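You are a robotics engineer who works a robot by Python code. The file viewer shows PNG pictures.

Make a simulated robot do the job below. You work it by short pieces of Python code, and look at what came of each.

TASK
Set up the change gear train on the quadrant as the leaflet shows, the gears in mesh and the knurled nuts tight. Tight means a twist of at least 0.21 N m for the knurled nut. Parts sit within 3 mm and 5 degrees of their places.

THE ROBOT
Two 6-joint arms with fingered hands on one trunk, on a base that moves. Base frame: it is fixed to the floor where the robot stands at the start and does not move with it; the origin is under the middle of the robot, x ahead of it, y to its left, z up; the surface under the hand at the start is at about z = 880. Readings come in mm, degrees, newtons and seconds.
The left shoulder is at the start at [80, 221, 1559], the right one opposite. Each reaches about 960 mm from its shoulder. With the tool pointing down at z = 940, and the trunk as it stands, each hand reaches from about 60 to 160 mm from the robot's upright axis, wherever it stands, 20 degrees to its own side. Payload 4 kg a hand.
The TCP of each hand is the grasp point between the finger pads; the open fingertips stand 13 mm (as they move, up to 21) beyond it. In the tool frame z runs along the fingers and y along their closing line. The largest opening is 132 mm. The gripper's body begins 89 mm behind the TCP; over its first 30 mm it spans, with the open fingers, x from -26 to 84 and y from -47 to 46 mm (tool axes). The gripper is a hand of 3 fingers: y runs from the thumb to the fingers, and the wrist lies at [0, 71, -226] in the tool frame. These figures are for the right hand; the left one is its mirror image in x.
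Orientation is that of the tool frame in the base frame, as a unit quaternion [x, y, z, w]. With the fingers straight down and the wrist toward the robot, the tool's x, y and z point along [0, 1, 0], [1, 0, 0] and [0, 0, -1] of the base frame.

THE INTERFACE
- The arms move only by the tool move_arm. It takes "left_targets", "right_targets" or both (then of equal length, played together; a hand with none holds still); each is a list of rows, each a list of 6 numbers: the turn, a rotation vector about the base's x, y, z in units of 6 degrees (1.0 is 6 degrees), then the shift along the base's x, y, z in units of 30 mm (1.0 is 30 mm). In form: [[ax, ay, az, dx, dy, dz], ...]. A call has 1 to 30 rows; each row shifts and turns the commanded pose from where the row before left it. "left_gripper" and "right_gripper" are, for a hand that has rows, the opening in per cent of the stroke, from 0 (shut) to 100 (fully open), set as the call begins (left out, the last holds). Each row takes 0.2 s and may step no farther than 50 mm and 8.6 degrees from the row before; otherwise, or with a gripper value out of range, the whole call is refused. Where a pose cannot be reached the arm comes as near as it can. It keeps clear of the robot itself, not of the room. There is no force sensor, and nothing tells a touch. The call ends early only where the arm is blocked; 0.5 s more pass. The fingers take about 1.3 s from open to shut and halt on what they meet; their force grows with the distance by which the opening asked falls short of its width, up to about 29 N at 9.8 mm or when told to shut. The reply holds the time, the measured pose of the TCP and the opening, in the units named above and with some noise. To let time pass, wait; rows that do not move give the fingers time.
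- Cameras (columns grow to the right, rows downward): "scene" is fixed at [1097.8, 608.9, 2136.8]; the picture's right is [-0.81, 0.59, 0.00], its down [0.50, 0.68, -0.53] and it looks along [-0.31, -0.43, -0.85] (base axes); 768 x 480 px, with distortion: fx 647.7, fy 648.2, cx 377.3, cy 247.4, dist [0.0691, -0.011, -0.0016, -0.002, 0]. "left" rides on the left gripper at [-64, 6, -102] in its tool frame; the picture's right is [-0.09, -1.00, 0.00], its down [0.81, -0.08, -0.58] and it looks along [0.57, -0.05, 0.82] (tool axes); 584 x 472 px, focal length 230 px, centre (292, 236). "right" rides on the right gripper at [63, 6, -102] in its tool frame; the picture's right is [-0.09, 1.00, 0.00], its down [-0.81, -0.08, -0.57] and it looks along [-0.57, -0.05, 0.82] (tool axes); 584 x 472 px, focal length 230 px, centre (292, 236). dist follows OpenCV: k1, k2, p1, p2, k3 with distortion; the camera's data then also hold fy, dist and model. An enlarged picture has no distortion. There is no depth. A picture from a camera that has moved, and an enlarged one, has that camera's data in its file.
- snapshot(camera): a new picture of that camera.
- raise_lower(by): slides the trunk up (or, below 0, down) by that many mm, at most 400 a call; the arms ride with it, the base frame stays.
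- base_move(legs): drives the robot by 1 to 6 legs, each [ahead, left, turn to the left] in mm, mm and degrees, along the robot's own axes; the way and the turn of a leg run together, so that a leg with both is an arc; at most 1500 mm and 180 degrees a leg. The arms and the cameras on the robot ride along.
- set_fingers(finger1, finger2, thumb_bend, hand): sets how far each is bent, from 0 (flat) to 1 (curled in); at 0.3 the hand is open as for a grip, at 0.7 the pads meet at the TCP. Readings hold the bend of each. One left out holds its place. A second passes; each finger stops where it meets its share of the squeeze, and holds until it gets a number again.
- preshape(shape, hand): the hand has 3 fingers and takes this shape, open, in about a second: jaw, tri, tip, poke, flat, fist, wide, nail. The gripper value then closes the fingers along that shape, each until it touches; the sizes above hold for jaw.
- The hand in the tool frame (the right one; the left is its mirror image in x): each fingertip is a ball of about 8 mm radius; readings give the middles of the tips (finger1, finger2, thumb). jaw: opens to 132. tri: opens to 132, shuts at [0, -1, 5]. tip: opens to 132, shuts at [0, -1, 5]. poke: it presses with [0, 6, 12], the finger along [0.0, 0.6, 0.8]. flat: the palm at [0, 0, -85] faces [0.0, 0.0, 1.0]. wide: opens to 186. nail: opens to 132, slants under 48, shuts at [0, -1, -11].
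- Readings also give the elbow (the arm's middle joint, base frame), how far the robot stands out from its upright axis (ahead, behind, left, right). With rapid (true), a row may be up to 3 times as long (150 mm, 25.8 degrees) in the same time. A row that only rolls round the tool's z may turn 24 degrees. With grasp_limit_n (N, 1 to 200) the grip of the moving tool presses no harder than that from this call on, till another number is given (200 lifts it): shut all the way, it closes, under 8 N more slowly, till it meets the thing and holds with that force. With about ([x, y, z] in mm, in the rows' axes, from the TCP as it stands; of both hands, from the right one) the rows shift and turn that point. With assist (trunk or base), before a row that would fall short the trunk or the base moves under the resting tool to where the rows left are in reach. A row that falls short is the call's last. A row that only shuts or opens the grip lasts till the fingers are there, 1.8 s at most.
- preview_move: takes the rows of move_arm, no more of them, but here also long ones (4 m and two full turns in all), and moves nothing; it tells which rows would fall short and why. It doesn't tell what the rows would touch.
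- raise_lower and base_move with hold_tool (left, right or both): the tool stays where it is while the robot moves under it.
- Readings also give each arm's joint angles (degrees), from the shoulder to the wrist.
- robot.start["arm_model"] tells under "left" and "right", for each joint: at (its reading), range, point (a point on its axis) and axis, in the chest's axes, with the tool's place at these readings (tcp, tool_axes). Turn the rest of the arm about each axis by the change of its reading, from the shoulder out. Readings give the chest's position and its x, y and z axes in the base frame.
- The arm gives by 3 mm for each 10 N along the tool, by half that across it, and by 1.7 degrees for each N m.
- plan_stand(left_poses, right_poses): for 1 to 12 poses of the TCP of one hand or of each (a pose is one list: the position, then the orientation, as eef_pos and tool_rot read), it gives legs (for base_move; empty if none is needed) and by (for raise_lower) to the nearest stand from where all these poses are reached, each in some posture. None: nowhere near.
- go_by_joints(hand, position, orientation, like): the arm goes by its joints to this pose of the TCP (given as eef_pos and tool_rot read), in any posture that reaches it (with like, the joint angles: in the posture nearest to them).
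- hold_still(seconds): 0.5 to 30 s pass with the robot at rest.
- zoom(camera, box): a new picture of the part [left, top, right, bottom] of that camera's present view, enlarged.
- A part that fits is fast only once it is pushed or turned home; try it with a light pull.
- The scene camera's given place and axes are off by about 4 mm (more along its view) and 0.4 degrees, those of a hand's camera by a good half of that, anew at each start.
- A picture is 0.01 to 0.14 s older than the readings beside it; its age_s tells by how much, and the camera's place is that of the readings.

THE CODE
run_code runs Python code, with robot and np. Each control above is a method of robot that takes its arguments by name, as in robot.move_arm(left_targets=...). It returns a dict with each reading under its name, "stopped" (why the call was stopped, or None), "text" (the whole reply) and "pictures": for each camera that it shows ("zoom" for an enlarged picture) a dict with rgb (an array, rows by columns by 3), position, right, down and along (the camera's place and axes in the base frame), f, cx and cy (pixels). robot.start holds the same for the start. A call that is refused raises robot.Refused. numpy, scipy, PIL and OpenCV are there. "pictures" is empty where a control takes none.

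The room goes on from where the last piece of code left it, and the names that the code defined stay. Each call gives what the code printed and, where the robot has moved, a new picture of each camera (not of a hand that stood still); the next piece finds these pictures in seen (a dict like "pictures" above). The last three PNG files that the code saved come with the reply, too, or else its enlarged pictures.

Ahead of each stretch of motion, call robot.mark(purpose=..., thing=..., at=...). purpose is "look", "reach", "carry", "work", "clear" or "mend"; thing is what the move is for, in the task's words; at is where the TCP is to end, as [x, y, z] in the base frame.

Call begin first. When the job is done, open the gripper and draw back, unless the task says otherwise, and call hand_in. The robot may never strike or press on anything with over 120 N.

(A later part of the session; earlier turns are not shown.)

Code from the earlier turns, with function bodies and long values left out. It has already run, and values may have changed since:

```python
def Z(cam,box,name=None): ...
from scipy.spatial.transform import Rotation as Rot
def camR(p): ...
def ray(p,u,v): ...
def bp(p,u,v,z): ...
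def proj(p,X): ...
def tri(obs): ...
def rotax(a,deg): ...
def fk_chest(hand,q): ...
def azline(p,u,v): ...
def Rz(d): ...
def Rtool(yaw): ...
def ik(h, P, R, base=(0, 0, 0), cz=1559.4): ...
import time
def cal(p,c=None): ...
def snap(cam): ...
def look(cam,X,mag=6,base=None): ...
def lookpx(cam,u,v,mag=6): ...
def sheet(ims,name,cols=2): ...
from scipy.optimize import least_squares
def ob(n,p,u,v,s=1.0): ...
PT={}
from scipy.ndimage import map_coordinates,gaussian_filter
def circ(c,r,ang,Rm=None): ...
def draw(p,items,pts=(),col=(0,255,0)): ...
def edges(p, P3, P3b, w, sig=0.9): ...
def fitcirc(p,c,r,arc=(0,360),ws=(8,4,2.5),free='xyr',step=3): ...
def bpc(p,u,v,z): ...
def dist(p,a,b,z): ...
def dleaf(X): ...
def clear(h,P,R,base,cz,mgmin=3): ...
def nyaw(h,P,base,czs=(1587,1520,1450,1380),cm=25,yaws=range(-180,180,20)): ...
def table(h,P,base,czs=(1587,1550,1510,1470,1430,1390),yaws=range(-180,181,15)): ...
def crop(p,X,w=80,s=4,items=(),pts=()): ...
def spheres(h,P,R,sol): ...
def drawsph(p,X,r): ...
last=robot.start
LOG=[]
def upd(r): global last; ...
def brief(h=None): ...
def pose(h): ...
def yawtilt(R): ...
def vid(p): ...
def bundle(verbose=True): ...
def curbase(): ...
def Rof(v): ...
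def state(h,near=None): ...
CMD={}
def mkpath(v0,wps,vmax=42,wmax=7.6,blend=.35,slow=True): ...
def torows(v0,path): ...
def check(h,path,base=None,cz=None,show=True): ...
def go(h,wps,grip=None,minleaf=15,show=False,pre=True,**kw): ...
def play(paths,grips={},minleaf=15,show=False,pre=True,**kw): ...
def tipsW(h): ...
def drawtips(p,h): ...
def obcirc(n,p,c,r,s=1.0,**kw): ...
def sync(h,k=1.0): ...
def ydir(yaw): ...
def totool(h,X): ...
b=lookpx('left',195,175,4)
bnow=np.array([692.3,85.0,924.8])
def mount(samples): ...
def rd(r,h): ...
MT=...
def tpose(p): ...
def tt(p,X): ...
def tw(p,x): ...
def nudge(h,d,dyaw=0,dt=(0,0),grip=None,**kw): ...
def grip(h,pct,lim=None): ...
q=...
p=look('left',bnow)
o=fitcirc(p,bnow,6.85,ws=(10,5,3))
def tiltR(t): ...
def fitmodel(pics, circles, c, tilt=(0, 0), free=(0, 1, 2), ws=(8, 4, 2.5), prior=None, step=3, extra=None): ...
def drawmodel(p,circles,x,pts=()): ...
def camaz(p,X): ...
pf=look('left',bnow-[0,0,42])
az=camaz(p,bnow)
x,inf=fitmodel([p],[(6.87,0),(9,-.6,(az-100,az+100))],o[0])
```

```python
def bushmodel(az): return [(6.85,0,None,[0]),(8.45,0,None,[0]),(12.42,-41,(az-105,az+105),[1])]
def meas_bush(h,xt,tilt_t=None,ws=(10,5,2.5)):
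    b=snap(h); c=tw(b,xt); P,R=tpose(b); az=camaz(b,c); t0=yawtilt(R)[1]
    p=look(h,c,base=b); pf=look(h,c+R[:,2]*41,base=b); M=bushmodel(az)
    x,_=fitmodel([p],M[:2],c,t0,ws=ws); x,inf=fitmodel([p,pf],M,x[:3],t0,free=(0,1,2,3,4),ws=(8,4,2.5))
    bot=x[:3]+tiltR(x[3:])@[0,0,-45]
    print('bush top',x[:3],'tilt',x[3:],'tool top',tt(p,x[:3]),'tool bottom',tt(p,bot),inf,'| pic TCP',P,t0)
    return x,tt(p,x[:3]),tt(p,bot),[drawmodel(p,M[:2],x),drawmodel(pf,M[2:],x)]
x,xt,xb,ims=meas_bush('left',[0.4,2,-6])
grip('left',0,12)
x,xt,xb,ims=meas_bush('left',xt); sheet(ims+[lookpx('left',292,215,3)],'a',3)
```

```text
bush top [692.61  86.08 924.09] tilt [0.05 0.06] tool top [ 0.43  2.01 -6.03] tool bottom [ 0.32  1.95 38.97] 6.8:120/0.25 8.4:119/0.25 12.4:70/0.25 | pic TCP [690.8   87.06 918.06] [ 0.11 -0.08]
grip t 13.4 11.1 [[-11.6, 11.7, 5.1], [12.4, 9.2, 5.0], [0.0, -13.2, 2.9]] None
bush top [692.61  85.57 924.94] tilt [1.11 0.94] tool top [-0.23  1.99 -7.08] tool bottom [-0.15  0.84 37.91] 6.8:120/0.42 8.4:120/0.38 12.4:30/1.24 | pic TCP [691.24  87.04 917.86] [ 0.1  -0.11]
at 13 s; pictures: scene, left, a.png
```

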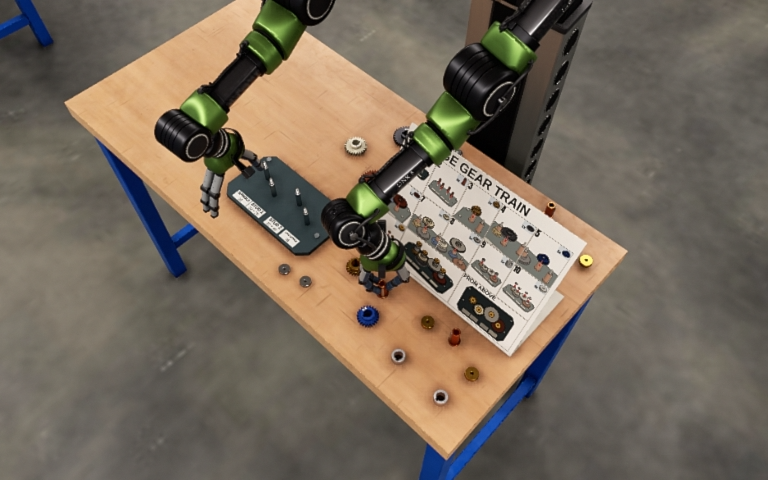

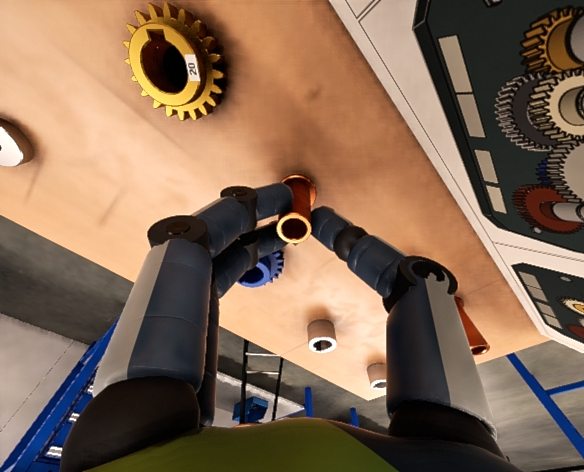

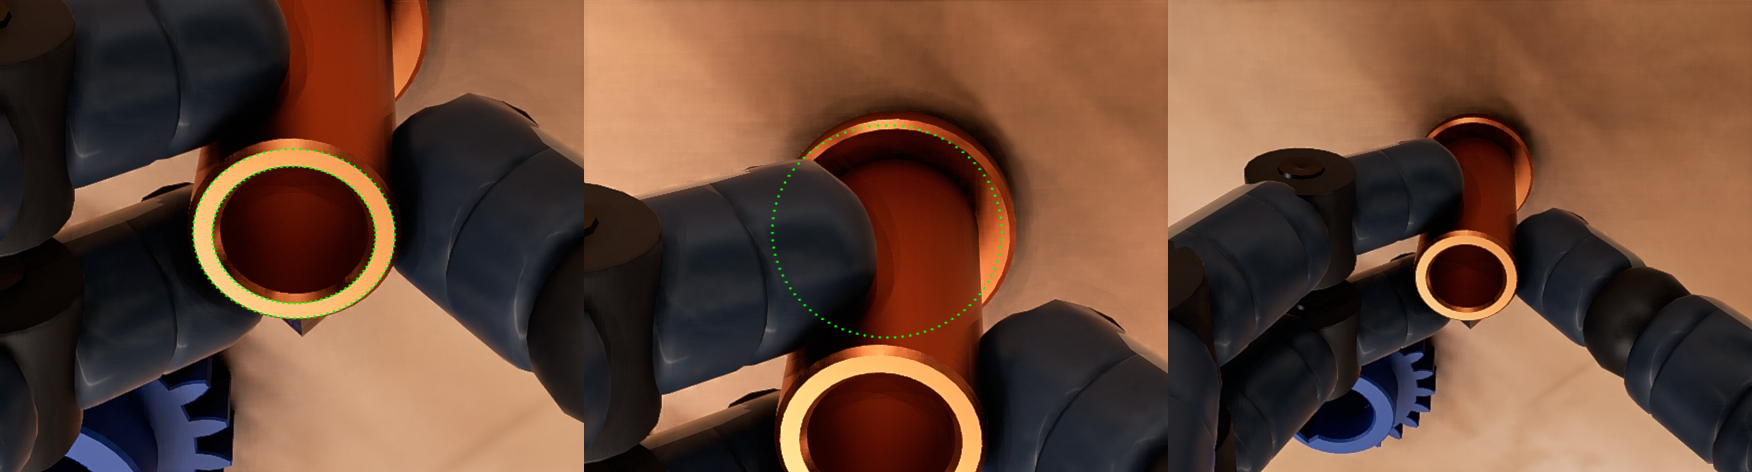

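```python
def armsph(h,v):
    b,c=curbase(); R=Rof(v); S=ik(h,v[:3],R,b,c)
    if not S: return None
    s=max(S,key=lambda s:s[1]); return spheres(h,v[:3],R,s)
def gap(pl,pr):
    n=max(len(pl),len(pr)); out=[]
    for i in range(n):
        a=armsph('left',pl[min(i,len(pl)-1)]);b=armsph('right',pr[min(i,len(pr)-1)])
        out.append(None if a is None or b is None else int((np.linalg.norm(a[0][:,None]-b[0][None],axis=2)-a[1][:,None]-b[1][None]).min()))
    return out
def xdir(yaw): return Rz(yaw)@np.array([0,1.,0])
yw=-112; h4=PT['s4']+22*xdir(yw)
pl=mkpath(CMD['left'],[(691,85,955,-42),(715,-20,1000,-85),(h4[0],h4[1],1004,yw)]);check('left',pl)
pr=mkpath(CMD['right'],[(790,-330,1035,-10,0,-6),(600,-480,1040,-85)]);check('right',pr)
print(gap(pl,pr))
check('left',[np.array([*PT['s4'][:2],z,yw,0,0]) for z in(1000,960,931)]);
```

```text
[691.  85. 941. -41.   0.  -0.] ([-17.0, 37.0, 35.0, -25.0, -104.0, -39.0], 'margin 11 leaf 60')
[694.  72. 960. -47.   0.   0.] ([-19.0, 34.0, 44.0, -28.0, -107.0, -45.0], 'margin 8 leaf 52')
[698.  56. 968. -54.   0.   0.] ([-21.0, 33.0, 46.0, -30.0, -106.0, -50.0], 'margin 9 leaf 50')
[702.  39. 975. -61.   0.   0.] ([-23.0, 32.0, 49.0, -32.0, -105.0, -55.0], 'margin 10 leaf 49')
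[705.  22. 982. -68.   0.   0.] ([-25.0, 32.0, 51.0, -34.0, -104.0, -60.0], 'margin 11 leaf 49')
[709.   5. 989. -75.   0.   0.] ([-27.0, 31.0, 53.0, -36.0, -103.0, -65.0], 'margin 12 leaf 49')
[714. -15. 996. -82.   0.   0.] ([-30.0, 31.0, 54.0, -37.0, -101.0, -70.0], 'margin 14 leaf 51')
[ 720.  -43. 1000.  -89.    0.    0.] ([-32.0, 32.0, 53.0, -38.0, -98.0, -73.0], 'margin 17 leaf 55')
[ 727.  -78. 1002.  -96.    0.    0.] ([-36.0, 34.0, 50.0, -39.0, -95.0, -75.0], 'margin 20 leaf 63')
[ 734. -115. 1003. -103.    0.    0.] ([-39.0, 38.0, 45.0, -39.0, -91.0, -77.0], 'margin 24 leaf 73')
[ 742. -152. 1004. -110.    0.    0.] ([-42.0, 42.0, 37.0, -40.0, -86.0, -78.0], 'margin 29 leaf 90')
[ 745. -165. 1004. -112.    0.    0.] ([-43.0, 44.0, 34.0, -40.0, -84.0, -78.0], 'margin 31 leaf 99')
[ 827. -261. 1017.   11.   -0.   -1.] ([4.0, 43.0, 38.0, 0.0, -120.0, 1.0], 'margin -5 leaf 239')
[ 815. -284. 1023.    4.   -0.   -3.] ([6.0, 36.0, 52.0, 3.0, -125.0, 6.0], 'margin -10 leaf 232')
[ 802. -307. 1029.   -3.   -0.   -4.] ([9.0, 31.0, 62.0, 7.0, -128.0, 12.0], 'margin -13 leaf 234')
[ 788. -327. 1033.  -10.   -0.   -5.] ([12.0, 26.0, 69.0, 11.0, -130.0, 17.0], 'margin -15 leaf 239')
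[ 772. -344. 1035.  -17.   -0.   -5.] ([15.0, 23.0, 75.0, 15.0, -131.0, 24.0], 'margin -16 leaf 245')
[ 753. -359. 1036.  -24.    0.   -5.] ([17.0, 20.0, 80.0, 20.0, -131.0, 31.0], 'margin -16 leaf 250')
[ 735. -373. 1036.  -32.    0.   -4.] ([20.0, 17.0, 84.0, 24.0, -131.0, 37.0], 'margin -16 leaf 256')
[ 717. -388. 1037.  -39.    0.   -4.] ([23.0, 14.0, 89.0, 27.0, -131.0, 44.0], 'margin -16 leaf 262')
[ 698. -402. 1037.  -46.    0.   -3.] ([26.0, 11.0, 92.0, 30.0, -130.0, 49.0], 'margin -15 leaf 269')
[ 680. -417. 1038.  -53.    0.   -3.] ([29.0, 8.0, 96.0, 33.0, -130.0, 55.0], 'margin -15 leaf 275')
[ 662. -431. 1038.  -61.    0.   -2.] ([32.0, 5.0, 99.0, 35.0, -128.0, 60.0], 'margin -13 leaf 280')
[ 643. -446. 1039.  -68.    0.   -1.] ([36.0, 3.0, 102.0, 37.0, -127.0, 64.0], 'margin -12 leaf 285')
[ 625. -460. 1039.  -75.    0.   -1.] ([40.0, 0.0, 105.0, 39.0, -126.0, 68.0], 'margin -11 leaf 289')
[ 606. -475. 1040.  -82.    0.   -0.] ([43.0, -2.0, 108.0, 40.0, -125.0, 72.0], 'margin -10 leaf 292')
[ 600. -480. 1040.  -85.    0.    0.] ([45.0, -3.0, 108.0, 40.0, -124.0, 73.0], 'margin -9 leaf 293')
[156, 162, 162, 162, 161, 160, 158, 151, 137, 123, 111, 121, 142, 162, 169]
[ 724. -157. 1000. -112.    0.    0.] ([-43.0, 37.0, 45.0, -40.0, -88.0, -81.0], 'margin 27 leaf 73')
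[ 724. -157.  960. -112.    0.    0.] ([-43.0, 42.0, 29.0, -41.0, -79.0, -73.0], 'margin 27 leaf 80')
[ 724. -157.  931. -112.    0.    0.] unreachable
at 13 s; pictures: none, as the robot has not moved
```

```python
yw=-125; h4=PT['s4']+22*xdir(yw)
pl=mkpath(CMD['left'],[(691,85,955,-42),(715,-20,1000,-88),(h4[0],h4[1],1004,yw)]);o=check('left',pl,show=False);print([(round(m),round(c)) for v,q,m,c in o])
pr=mkpath(CMD['right'],[(790,-330,1035,-20,0,-22),(680,-440,1030,-85,-6,-10),(620,-470,1000,-115)]);o=check('right',pr,show=False);print([(round(m),round(c)) for v,q,m,c in o])
print(gap(pl,pr))
check('left',[np.array([*PT['s4'][:2],z,yw,0,0]) for z in(1000,960,929)]);
print(robot.preview_move(right_targets=torows(CMD['right'],pr))['text'])
```

```text
[(11, 59), (8, 52), (9, 49), (10, 48), (12, 48), (13, 48), (16, 49), (19, 52), (22, 55), (25, 59), (30, 66), (34, 75), (36, 80)]
[(-5, 235), (-7, 224), (-8, 221), (-7, 223), (-6, 228), (-4, 235), (-3, 243), (-2, 249), (-2, 256), (-1, 261), (0, 267), (2, 272), (4, 277), (6, 282), (8, 286), (10, 289), (11, 291), (13, 293), (15, 294), (16, 294)]
[152, 149, 141, 135, 131, 129, 126, 120, 112, 102, 91, 78, 81, 92, 104, 117, 130, 144, 157, 162]
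[ 724. -157. 1000. -125.    0.    0.] ([-43.0, 33.0, 52.0, -40.0, -82.0, -92.0], 'margin 33 leaf 61')
[ 724. -157.  960. -125.    0.    0.] ([-43.0, 36.0, 40.0, -42.0, -75.0, -86.0], 'margin 38 leaf 58')
[ 724. -157.  929. -125.    0.    0.] ([-43.0, 42.0, 23.0, -44.0, -67.0, -78.0], 'margin 21 leaf 70')
right hand would fall short: row 1, 2, 3, 4, 5, 6, 7, 8, 9, 10, 11, 12, 13, 14, 15, 16, 17, 18, 20 (row 1: joint 5 at its end (1 is at the shoulder); short by 9.0 mm and 4.0 degrees; another posture of the arm reaches the last pose; with assist the robot looks for a place from which the rows are in reach)
right fingertips at the last pose, as now bent (base frame): [[597.0, -544.0, 996.0], [575.0, -533.0, 996.0], [649.0, -403.0, 997.0]]
at 13 s; pictures: scene
```

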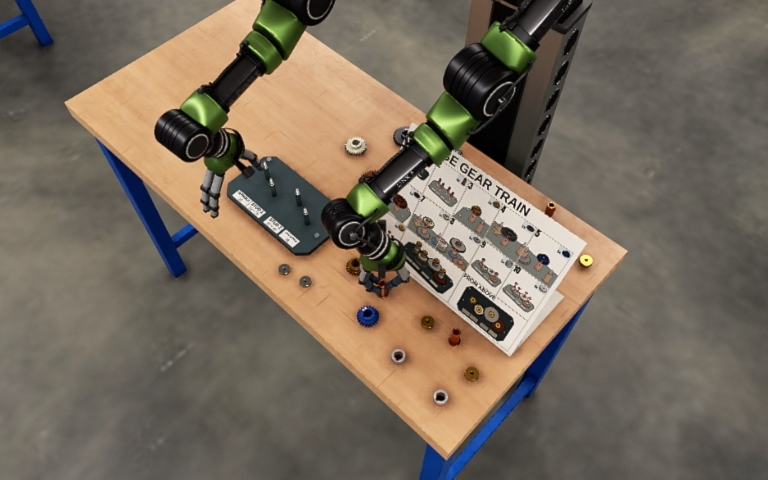

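```python
def fkw(h,q,base=None,cz=None):
    b,c=curbase(); base=base or b; cz=cz or c; B=Rz(base[2]); c0=B@np.array([9,0,0])+[base[0],base[1],cz-3]
    p,R,_,_=fk_chest(h,q); return B@p+c0,B@R
def v6(w): return np.r_[np.array(w,float),np.zeros(6-len(w))]
def iksel(h,v,q0=None):
    b,c=curbase(); S=ik(h,v[:3],Rof(v),b,c)
    if not S: raise RuntimeError('unreachable %s'%v)
    return max(S,key=lambda s:s[1])[0] if q0 is None else min(S,key=lambda s:abs(s[0]-q0).sum())[0]
def jwps(h,va,vb,n=8):
    va,vb=v6(va),v6(vb); qa=iksel(h,va); qb=iksel(h,vb); raw=[];yw=va[3]
    for t in np.linspace(0,1,n+1):
        P,R=fkw(h,qa+(qb-qa)*t); y,tl=yawtilt(R); yw=yw+(y-yw+180)%360-180; raw.append(np.r_[P,yw,tl])
    ea,eb=va-raw[0],vb-raw[-1]
    if abs(eb[3])>90: raise RuntimeError('yaw wrap %s'%raw[-1])
    return [r+ea*(1-t)+eb*t for r,t in zip(raw,np.linspace(0,1,n+1))][1:]
pr=mkpath(CMD['right'],jwps('right',CMD['right'],(690,-520,1000,-100)));o=check('right',pr)
print(gap(pl,pr))
t=robot.preview_move(right_targets=torows(CMD['right'],pr))['text'];print(t)
```

```text
[ 836. -261. 1010.   11.   -0.   -1.] ([4.0, 47.0, 29.0, -0.0, -115.0, 1.0], 'margin -0 leaf 253')
[ 840. -283. 1004.    4.   -1.   -3.] ([6.0, 45.0, 33.0, 2.0, -115.0, 6.0], 'margin 0 leaf 256')
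[ 842. -306.  998.   -3.   -2.   -4.] ([9.0, 42.0, 36.0, 5.0, -114.0, 11.0], 'margin 1 leaf 259')
[ 841. -328.  993.  -10.   -2.   -5.] ([11.0, 40.0, 40.0, 7.0, -114.0, 16.0], 'margin 1 leaf 263')
[ 838. -351.  989.  -17.   -3.   -6.] ([14.0, 37.0, 44.0, 10.0, -113.0, 21.0], 'margin 2 leaf 267')
[ 834. -372.  985.  -25.   -4.   -6.] ([17.0, 35.0, 47.0, 13.0, -113.0, 26.0], 'margin 2 leaf 272')
[ 827. -393.  983.  -32.   -5.   -6.] ([19.0, 33.0, 51.0, 15.0, -112.0, 31.0], 'margin 3 leaf 276')
[ 818. -413.  981.  -39.   -6.   -6.] ([22.0, 30.0, 55.0, 18.0, -112.0, 36.0], 'margin 3 leaf 281')
[ 808. -432.  980.  -47.   -6.   -6.] ([25.0, 28.0, 59.0, 20.0, -111.0, 41.0], 'margin 4 leaf 284')
[ 796. -450.  980.  -54.   -6.   -5.] ([27.0, 25.0, 63.0, 23.0, -111.0, 46.0], 'margin 4 leaf 287')
[ 782. -466.  980.  -61.   -6.   -4.] ([30.0, 23.0, 67.0, 26.0, -111.0, 51.0], 'margin 4 leaf 290')
[ 767. -480.  982.  -69.   -6.   -3.] ([33.0, 20.0, 70.0, 28.0, -110.0, 56.0], 'margin 5 leaf 293')
[ 750. -493.  984.  -76.   -5.   -3.] ([35.0, 18.0, 74.0, 31.0, -110.0, 62.0], 'margin 5 leaf 296')
[ 733. -503.  988.  -83.   -4.   -2.] ([38.0, 15.0, 78.0, 34.0, -109.0, 67.0], 'margin 6 leaf 298')
[ 715. -511.  992.  -90.   -2.   -1.] ([41.0, 13.0, 82.0, 36.0, -109.0, 72.0], 'margin 6 leaf 299')
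[ 697. -518.  998.  -98.   -1.   -0.] ([44.0, 10.0, 86.0, 39.0, -108.0, 78.0], 'margin 7 leaf 301')
[ 690. -520. 1000. -100.    0.    0.] ([45.0, 9.0, 88.0, 40.0, -108.0, 80.0], 'margin 7 leaf 301')
[160, 171, 179, 188, 199, 207, 205, 199, 190, 179, 170, 162, 169, 179, 186, 194, 196]
every row is in reach
right fingertips at the last pose, as now bent (base frame): [[686.0, -596.0, 996.0], [662.0, -592.0, 996.0], [700.0, -447.0, 997.0]]
at 13 s; pictures: scene
```

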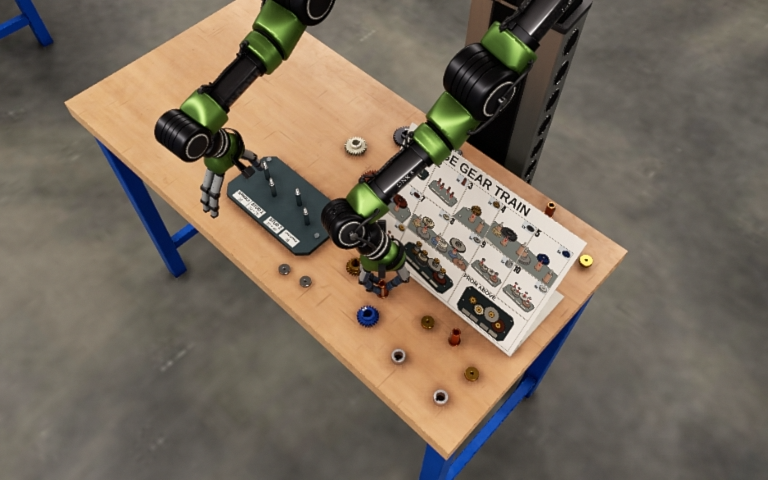

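```python
robot.mark(purpose='carry',thing='bush',at=[724,-157,931])
play({'left':pl,'right':pr},{'right':32})
x,xt,xb,ims=meas_bush('left',xt,ws=(15,6,2.5))
bq=snap('left'); Q={n:look('left',PT[n]-[0,0,6],base=bq) for n in('s4','s3')}
sheet(ims+[draw(Q[n],[(PT[n],2)]) for n in Q],'a',2)
```

```text
left t 18.1 cmd [ 742.19 -169.6  1004.   -125.      0.      0.  ] err [-1.39  0.2  -1.8  -0.02  0.36  0.01] open 8.9 cz 1586.2 tips [[-11.6, 11.7, 5.1], [12.4, 9.2, 5.0], [0.0, -13.2, 2.9]]
right t 18.1 cmd [ 690. -520. 1000. -100.    0.    0.] err [-1.7  -0.1  -0.6  -0.21  0.    0.  ] open 42.4 cz 1586.2 tips [[11.6, 28.9, 5.2], [-12.2, 29.2, 5.0], [0.1, -30.1, 4.3]]
bush top [ 739.03 -171.98 1008.74] tilt [ 1.63 -0.48] tool top [-0.52  2.15 -7.14] tool bottom [-0.85  1.11 37.84] 6.8:120/0.30 8.4:119/0.26 12.4:23/0.50 | pic TCP [ 740.7  -170.48 1001.6 ] [ 0.3  -0.07]
at 18 s; pictures: scene, right, left, a.png
```

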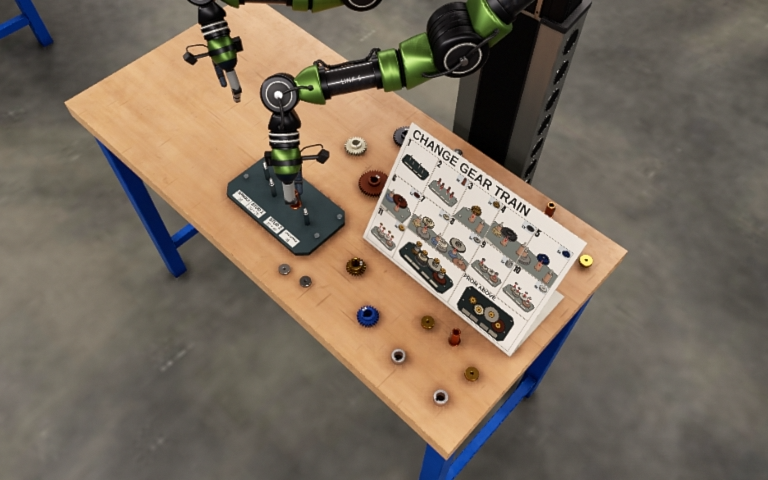

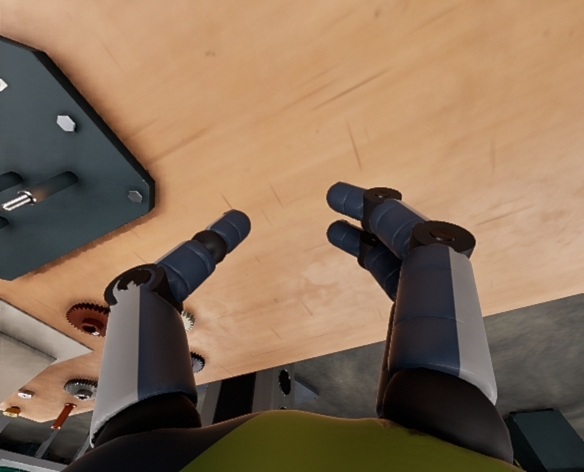

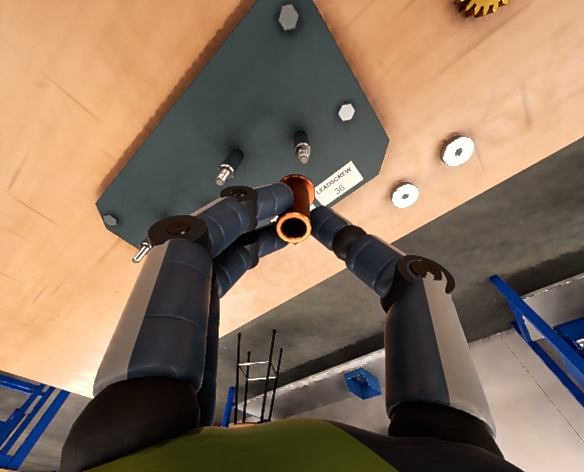

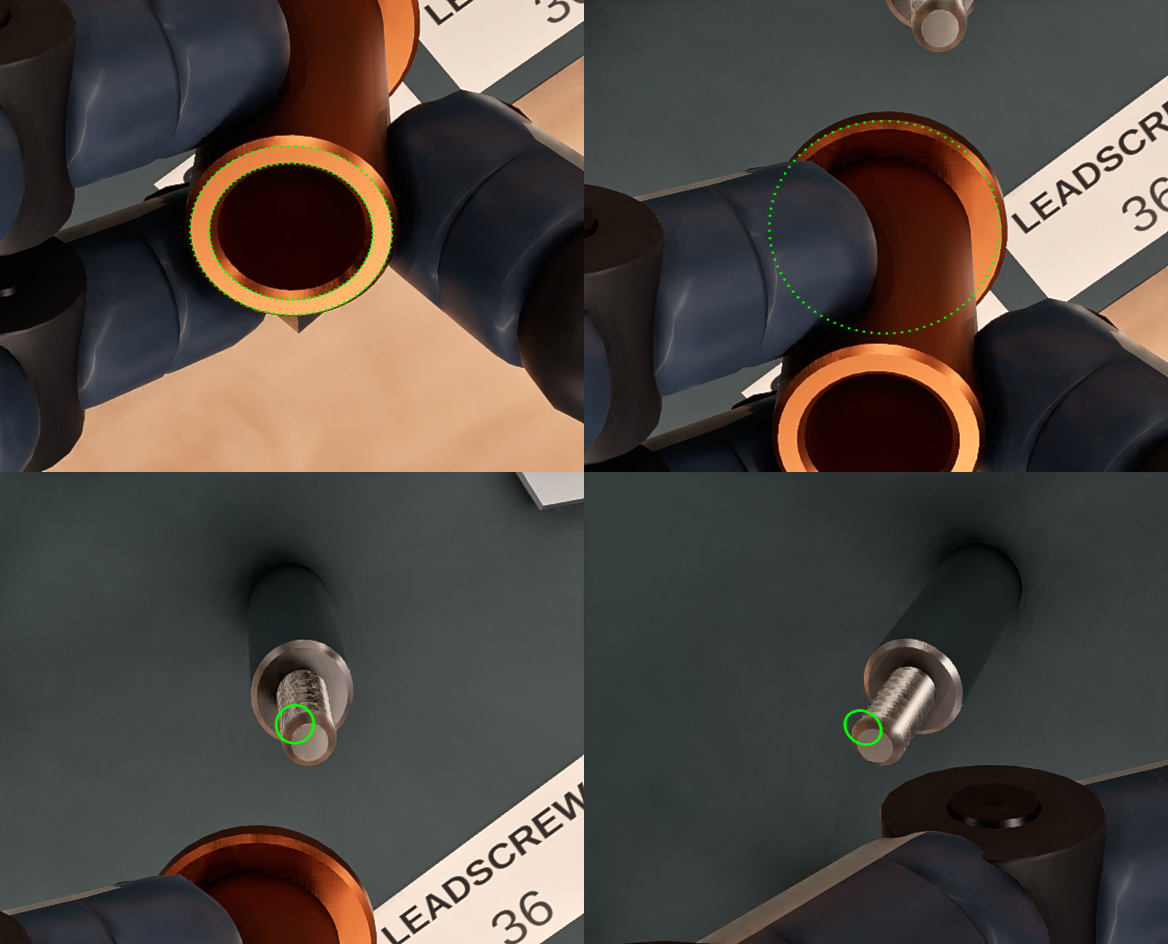

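```python
def gprep(p,sig=0.9):
    if '_g' not in p: p['_g']=np.stack([gaussian_filter(np.sqrt(p['rgb'][...,k].astype(float)+8),sig) for k in range(3)])
    return p['_g']
def escore(p,q,P3,P3b,cap=1.2):
    G=gprep(p); uv=proj(q,P3); t=proj(q,P3b)-uv; t/=np.linalg.norm(t,axis=1)[:,None]; n=np.c_[t[:,1],-t[:,0]]
    a,b=uv+n*1.2,uv-n*1.2
    d=np.stack([map_coordinates(g,[a[:,1],a[:,0]],order=1,mode='nearest')-map_coordinates(g,[b[:,1],b[:,0]],order=1,mode='nearest') for g in G])
    return np.minimum(np.linalg.norm(d,axis=0),cap).sum()
def gridfit(pics,circles,x,idx,rng,n=21,step=6):
    if isinstance(pics,dict): pics=[pics]
    qs=[cal(p) for p in pics]; best=(-1,None); x=np.r_[x,np.zeros(5-len(x))]
    for a in np.linspace(-rng,rng,n):
        for b in np.linspace(-rng,rng,n):
            y=x.copy(); y[idx[0]]+=a; y[idx[1]]+=b; Rm=tiltR(y[3:]); s=0
            for ci in circles:
                arc=ci[2] if len(ci)>2 and ci[2] is not None else (0,360); ang=np.arange(arc[0],arc[1],step); c=y[:3]+Rm@[0,0,ci[1]]
                for k,p in enumerate(pics):
                    if len(ci)>3 and k not in ci[3]: continue
                    s+=escore(p,qs[k],circ(c,ci[0],ang,Rm),circ(c,ci[0],ang+.5,Rm))
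            if s>best[0]: best=(s,y)
    return best[1]
def meas_bush(h,xt,ws=(15,6,2.5),held=True):
    b=snap(h); c=tw(b,xt); P,R=tpose(b); az=camaz(b,c); t0=yawtilt(R)[1]
    p=look(h,c,base=b); pf=look(h,c+R[:,2]*41,base=b)
    lo,hi=((-35,110) if h=='left' else (-110,35)) if held else (-105,105)
    if held and (Rz(az+60)@[1,0,0])@R[:,1]>0: lo,hi=-110,35
    elif held: lo,hi=-35,110
    M=[(6.85,0,None,[0]),(8.45,0,None,[0]),(12.42,-41,(az+lo,az+hi),[1]),(13,-41.6,(az+lo,az+hi),[1]),(13,-44.4,(az+max(lo,-70),az+min(hi,70)),[1])]
    x=gridfit([p],M[:2],np.r_[c,t0],(0,1),3,25); x,_=fitmodel([p],M[:2],x[:3],t0,ws=(5,2.5))
    x=gridfit([p,pf],M[2:],x,(3,4),4,33); x,inf=fitmodel([p,pf],M,x[:3],x[3:],free=(0,1,2,3,4),ws=(3,2))
    bot=x[:3]+tiltR(x[3:])@[0,0,-45]
    print('bush top',x[:3],'tilt',x[3:],'bottom',bot,'tool top',tt(p,x[:3]),'tool bottom',tt(p,bot),inf,'| pic TCP',P,t0)
    return x,tt(p,x[:3]),tt(p,bot),[drawmodel(p,M[:2],x),drawmodel(pf,M[2:],x)]
def studmodel(az): return [(2.0,0),(6,-18.2,(az-140,az+140)),(5.4,-17.6,(az-120,az+120))]
def meas_stud(p,c,rng=4,fz=False):
    az=camaz(p,c); M=studmodel(az); x=gridfit(p,M,c,(0,1),rng,int(rng*8)+1,step=10); x,inf=fitmodel(p,M,x[:3],free=(0,1,2) if fz else (0,1),ws=(3,2)); return x,inf,drawmodel(p,M,x)
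t=time.time()
x,xt,xb,ims=meas_bush('left',xt)
for n in Q:
    y,inf,im=meas_stud(Q[n],PT[n]); print(n,y,inf,y[:3]-PT[n]); ims.append(im)
    print(fitcirc(Q[n],y[:3],2,ws=(2,)),fitcirc(Q[n],y[:3]-[0,0,17.6],5.4,arc=(camaz(Q[n],y[:3])-120,camaz(Q[n],y[:3])+120),ws=(2,)))
print(time.time()-t)
sheet(ims,'a',2)
Rh=lookpx('right',55,400,5);sheet([Rh],'b')
```

```text
bush top [ 739.35 -172.15 1008.18] tilt [ 1.6  -1.57] bottom [ 740.58 -170.9   963.21] tool top [-0.16  2.11 -6.59] tool bottom [ 0.22  0.6  38.39] 6.8:120/0.19 8.4:119/0.26 12.4:44/0.69 13.0:49/0.77 13.0:35/0.22 | pic TCP [ 740.7  -170.48 1001.6 ] [ 0.3  -0.07]
s4 [ 726.61 -156.5   955.6     0.      0.  ] 2.0:120/0.25 6.0:49/0.58 5.4:69/0.69 [2.44 0.48 0.  ]
(array([ 726.64, -156.52,  955.6 ]), np.float64(2.021815164029575), 0.18788376093632175, 120) (array([ 726.46, -156.39,  938.  ]), np.float64(5.355019489819749), 0.14822523670771212, 64)
s3 [ 711.04 -213.44  955.6     0.      0.  ] 2.0:64/0.88 6.0:50/0.47 5.4:78/0.28 [ 2.25 -0.01  0.  ]
(array([ 711.12, -213.67,  955.6 ]), np.float64(2.002547444809887), 0.13767046391706667, 52) (array([ 711.  , -213.37,  938.  ]), np.float64(5.342475229462167), 0.15898594553293524, 78)
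3.9026288986206055
at 18 s; pictures: a.png, b.png
```

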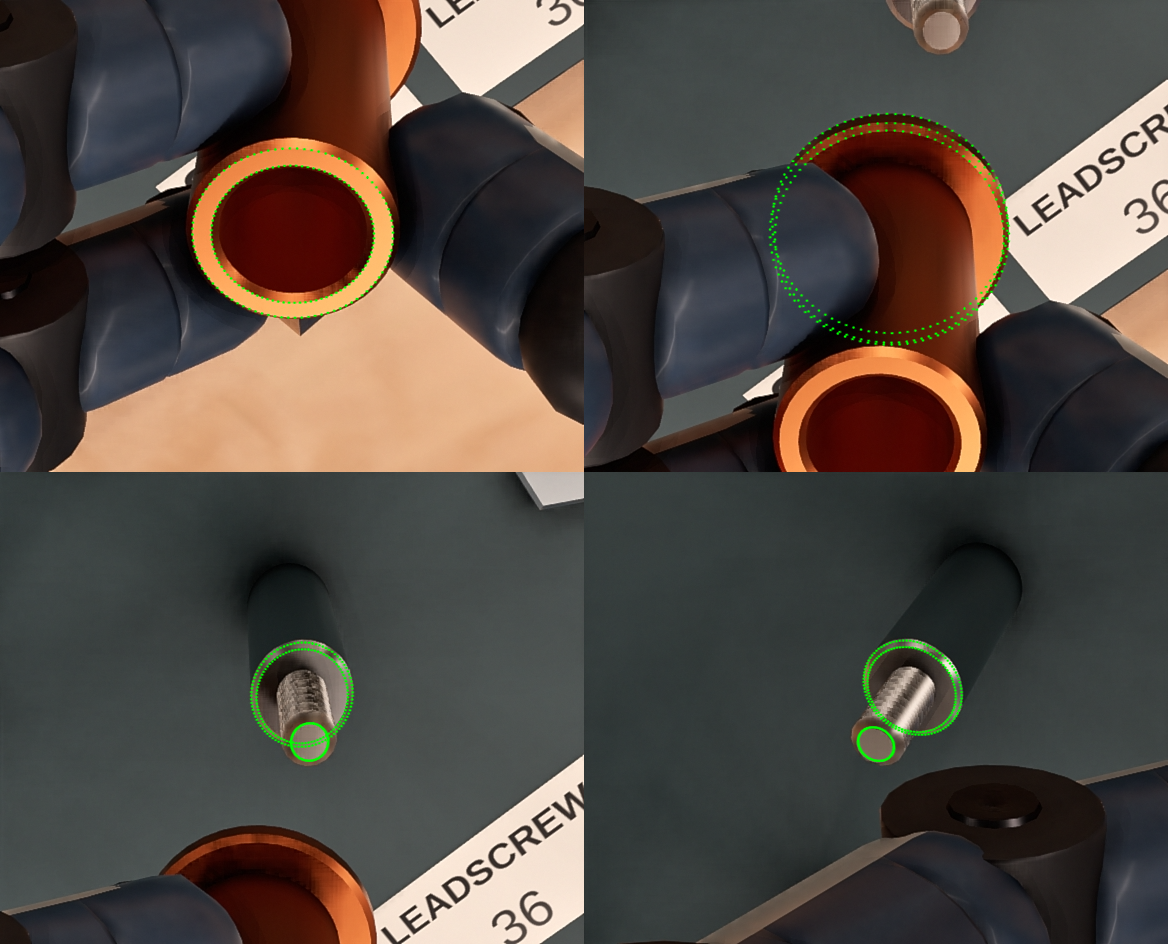

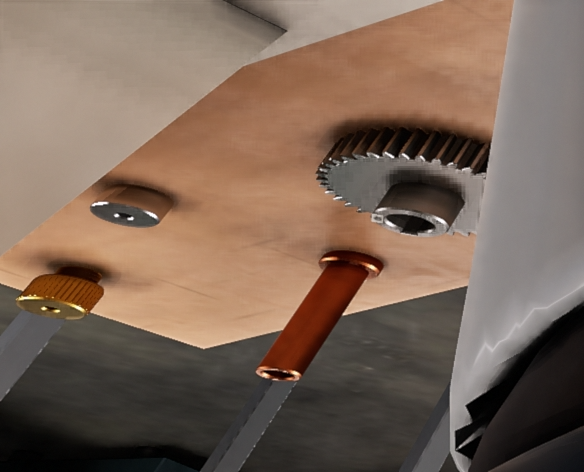

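```python
for n in Q:
    y,inf,im=meas_stud(Q[n],PT[n]); ob(n,Q[n],*proj(cal(Q[n]),y[:3]),1.0)
bq=snap('left')
Q2=dict(w1=lookpx('left',404,194),w2=lookpx('left',457,150),b2=lookpx('left',346,112),b3=lookpx('left',288,20),b1=lookpx('left',112,222),lab=lookpx('left',335,180))
SC=dict(q=lookpx('scene',300,215),w=lookpx('scene',300,262))
sheet(list(Q2.values()),'a',3); sheet(list(SC.values()),'b')
```

```text
at 18 s; pictures: a.png, b.png
```

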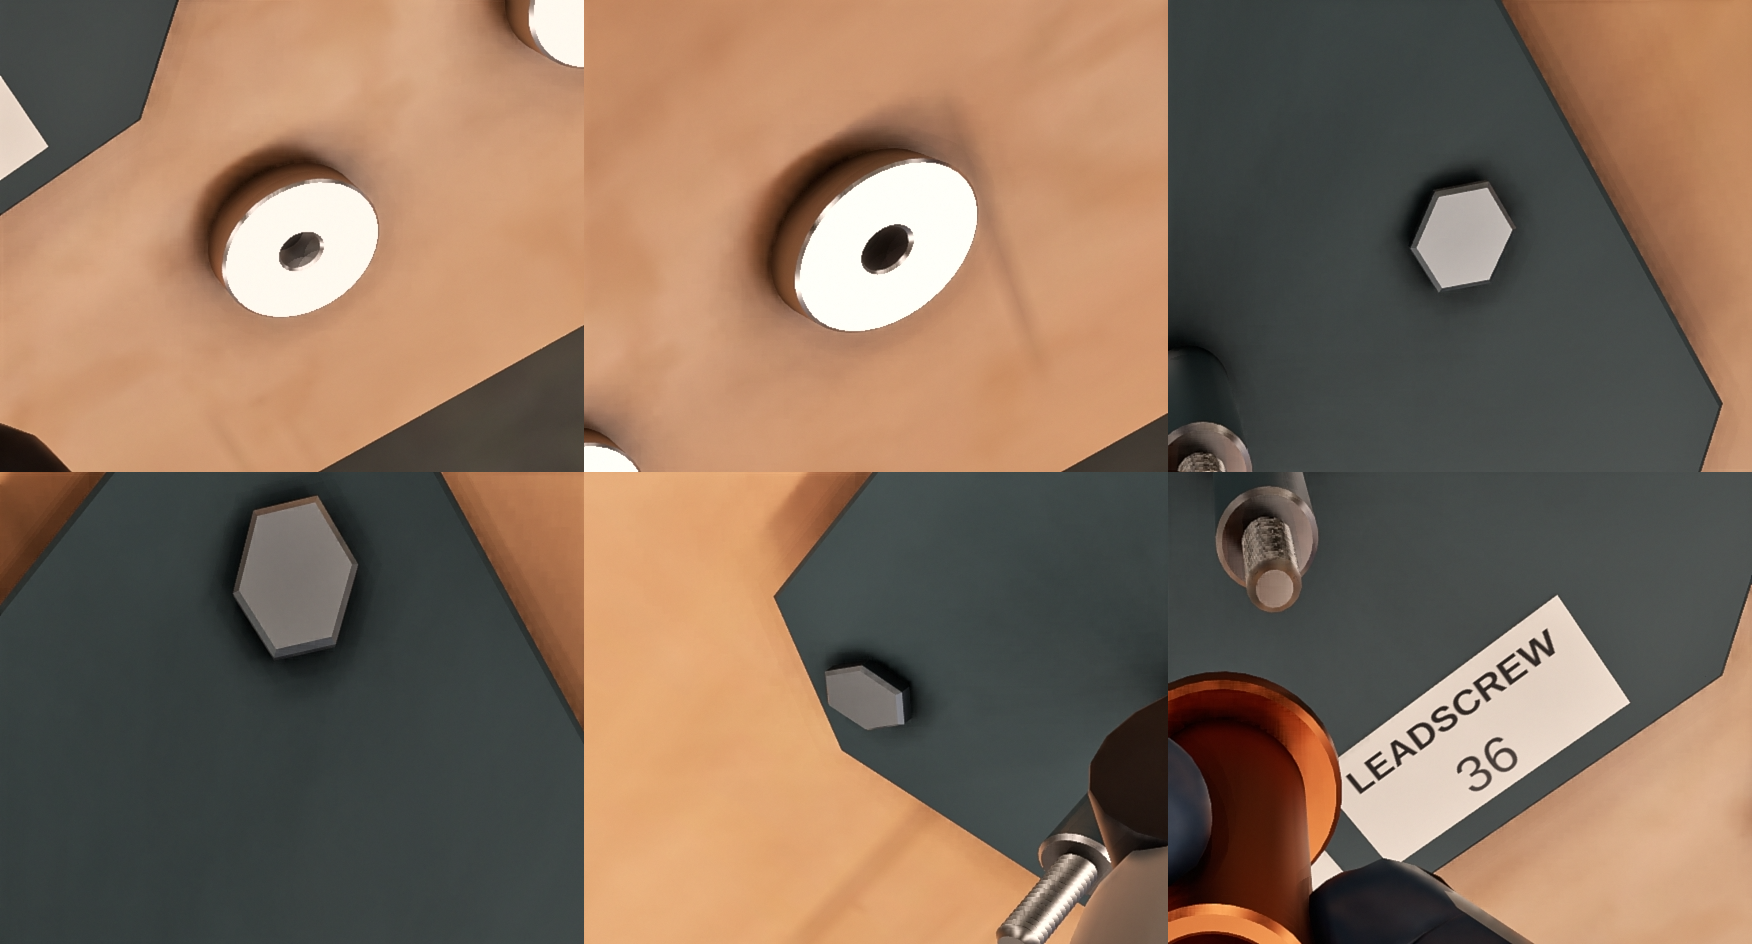

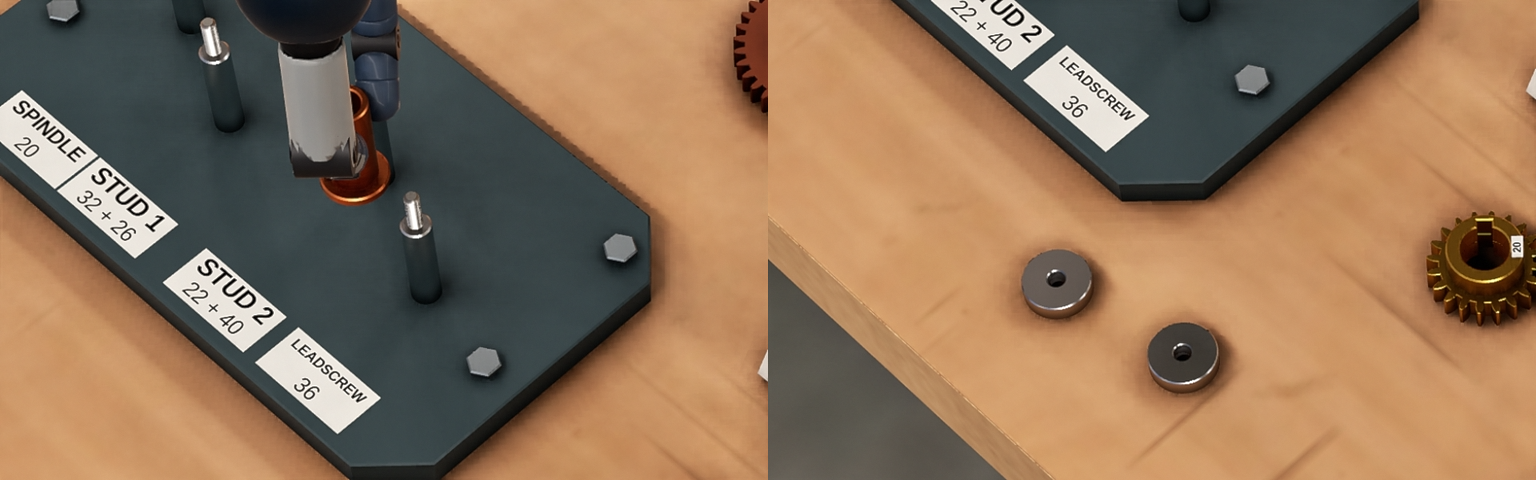

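```python
for n,a,b in [('bolt2',(SC['q'],484,361),(Q2['b2'],295,238)),('bolt3',(SC['q'],619,248),(Q2['b3'],295,104)),('l4a',(SC['q'],380,398),(Q2['lab'],389,124)),('l4b',(SC['q'],338,433),(Q2['lab'],461,230))]:
    ob(n,*a,.8);ob(n,*b,1.5)
ob('bolt',Q2['b1'],282,227,2)
obcirc('w1',Q2['w1'],bpc(Q2['w1'],301,250,888),12.5,s=1.5,ws=(6,3));obcirc('w2',Q2['w2'],bpc(Q2['w2'],303,248,888),12.5,s=1.5,ws=(6,3))
ob('w1',SC['w'],288,278.5,.8);ob('w2',SC['w'],414,352,.8)
V=bundle(); print({k[0]+str(k[1]):v for k,v in V.items()})
print([np.linalg.norm(PT[a]-PT[b]) for a,b in [('s1','s2'),('s2','s3'),('s3','s4')]])
x,xt,xb,ims=meas_bush('left',xt)
ys={n:meas_stud(Q[n],PT[n])[0] for n in Q}; print(ys,np.linalg.norm(ys['s3']-ys['s4']))
sheet([drawmodel(SC['q'],[(8.45,0),(13,-41.6),(13,-44.4)],x,[PT['s4'],PT['s2']])],'a')
```

```text
w1 left [831.43 -89.68 888.  ] r 12.63 res 0.17 n 102
w2 left [811.04 -35.63 888.  ] r 12.64 res 0.19 n 113
{'scene': array([ 1.32, -0.79,  5.12, -0.12,  0.25,  0.12]), 'left': array([-2.61,  0.05, -1.42, -0.05, -0.01,  0.04]), 'right': array([ 1.6 ,  0.87, -1.57,  0.01,  0.1 , -0.05])}
{'b0_old': [654.5, 130.5, 924.3], 'bolt': [697.2, -367.7, 897.5], 'bolt2': [726.4, -115.0, 897.9], 'bolt3': [655.3, -127.2, 897.8], 'corner': [793.8, 432.8, 879.8], 'g36': [529.8, -163.5, 901.5], 'l2a': [782.9, -223.2, 894.8], 'l2b': [804.5, -219.4, 894.8], 'l4a': [766.1, -125.9, 895.1], 'l4b': [787.3, -122.1, 895.4], 'n1': [658.5, 201.1, 895.7], 'n2': [658.6, 342.0, 895.7], 'pc1': [676.9, -366.7, 894.5], 'pc2': [702.3, -384.4, 894.5], 's1': [729.3, -320.6, 957.6], 's2': [743.2, -269.7, 957.6], 's3': [710.1, -212.5, 957.6], 's4': [725.5, -156.3, 957.6], 'sp1': [754.5, 225.4, 899.6], 'sp2': [740.4, 342.6, 899.6], 'w1': [830.4, -90.2, 888.8], 'w2': [810.0, -36.6, 889.0]}
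rms 0.3924115475367938 max 1.5353895414594938
{'left630.8': array([-0.02, -0.21,  0.07,  0.03,  0.03, -0.01]), 'left684.8': array([-0.02, -0.11,  0.04, -0.02, -0.05,  0.01]), 'left684.9': array([-0.3 ,  0.42,  0.17, -0.02, -0.09,  0.04]), 'left774.4': array([ 0.18, -0.07, -0.34,  0.  ,  0.1 , -0.03]), 'right642.9': array([ 0.06,  0.06, -0.23,  0.02,  0.02, -0.02]), 'right821.6': array([ 0.05, -0.  ,  0.18, -0.02,  0.02,  0.  ])}
[np.float64(52.797791331535116), np.float64(66.11747722439885), np.float64(58.20546936513542)]
bush top [ 738.88 -172.02 1008.09] tilt [ 1.5  -1.63] bottom [ 740.16 -170.84  963.12] tool top [-0.62  2.27 -6.5 ] tool bottom [-0.16  0.79 38.48] 6.8:120/0.23 8.4:115/0.25 12.4:48/0.74 13.0:46/0.73 13.0:35/0.21 | pic TCP [ 740.7  -170.48 1001.6 ] [ 0.3  -0.07]
{'s4': array([ 725.61, -156.24,  957.59,    0.  ,    0.  ]), 's3': array([ 710.32, -212.6 ,  957.59,    0.  ,    0.  ])} 58.397386501587135
at 18 s; pictures: a.png
```

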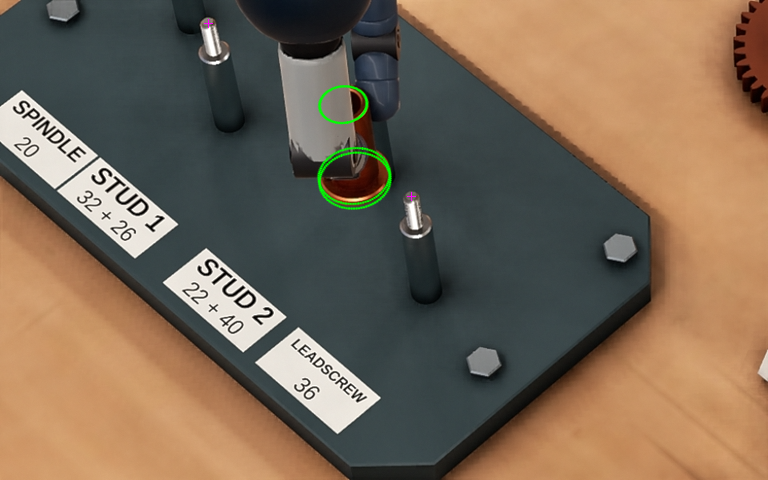

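```python
cs=crop(SC['q'],x[:3]+[0,0,-40],w=70,s=5)
azs=camaz(cs,x[:3]); bot=x[:3]+tiltR(x[3:])@[0,0,-44.4]
o=fitcirc(cs,bot,13,arc=(azs-65,azs+65),ws=(25,12,6),free='xy');print(o,o[0]-bot)
o3=fitcirc(cs,o[0],13,arc=(azs-80,azs+80),ws=(8,6),free='xyr');print(o3)
pf=look('left',bot)
print(tri([(cal(cs),*proj(cal(cs),o[0])),(cal(pf),*proj(cal(pf),bot))]),bot)
sheet([draw(cs,[o[:2]],[PT['s4']]),cs],'a')
```

```text
(array([ 739.28, -172.2 ,  963.72]), 13, 0.9280933455717102, 38) [-0.87 -1.34  0.  ]
(array([ 739.34, -171.66,  963.72]), np.float64(12.501642121200257), 1.3308064248791185, 49)
(array([ 739.66, -170.77,  965.4 ]), [0.30498091592981275, 0.3049809159296805]) [ 740.14 -170.85  963.72]
at 18 s; pictures: a.png
```

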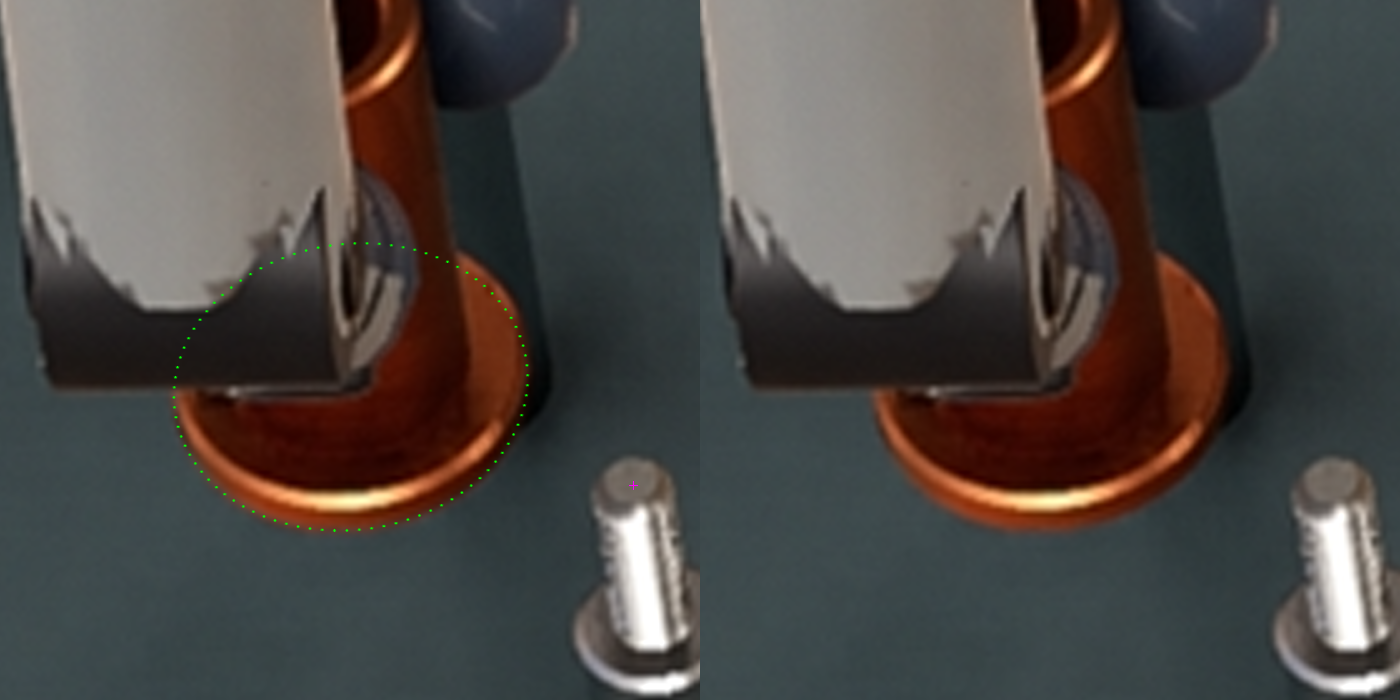

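```python
def aim(h,p,pt,tilt,target,dyaw=0):
    # command that brings point pt of the held part (seen in picture p, with the part's tilt) upright to target
    P,R=tpose(p); D=Rz(dyaw)@tiltR(tilt).T; Pn=np.array(target,float)-D@(np.array(pt)-P)
    Rn=D@Rof(CMD[h]); y,t=yawtilt(Rn); y0=CMD[h][3]+dyaw; y=y0+(y-y0+180)%360-180
    return np.r_[CMD[h][:3]+Pn-P,y,t]
def up(v,dz): w=np.array(v,float).copy(); w[2]+=dz; return w
bot=np.array([739.8,-170.8,964.0]); s4xy=ys['s4'][:2]
v=aim('left',pf,bot,x[3:],[*s4xy,944.5]); print(v)
xb=tt(pf,bot)
go('left',[up(v,17),v],vmax=14,blend=.25)
x,xt,xb2,ims=meas_bush('left',xt)
bq=snap('left'); p3=look('left',PT['s3']-[0,0,6],base=bq); y3,inf,im=meas_stud(p3,PT['s3']); print('s3',y3,inf)
print('bottom minus stud',tw(p3,xb)-np.r_[y3[:2]+s4xy-ys['s3'][:2],940],'tool bottom before/now',xb,xb2)
sheet(ims+[im,look('scene',PT['s4'])['rgb'][:472,92:676]],'a')
```

```text
[ 729.07 -154.05  984.44 -125.     -1.5     1.63]
left t 19.5 cmd [ 729.07 -154.05  984.44 -125.     -1.5     1.63] err [-2.27  1.75 -0.74 -0.06 -0.04 -0.06] open 9.5 cz 1586.2 tips [[-11.6, 11.7, 5.1], [12.4, 9.2, 5.0], [0.3, -12.7, 2.4]]
bush top [ 725.95 -154.52  989.44] tilt [ 1.42 -0.41] bottom [ 726.27 -153.41  944.45] tool top [-0.46  2.94 -6.57] tool bottom [-0.49  0.11 38.34] 6.8:118/0.23 8.4:112/0.25 12.4:45/0.80 13.0:49/0.70 13.0:34/0.20 | pic TCP [ 727.82 -152.55  982.75] [-1.56  1.61]
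s3 [ 710.07 -210.84  957.59    0.      0.  ] 2.0:36/0.79 6.0:23/0.73 5.4:22/0.28
bottom minus stud [0.46 0.39 5.22] tool bottom before/now [-0.48  0.96 37.6 ] [-0.49  0.11 38.34]
at 19 s; pictures: scene, left, a.png
```

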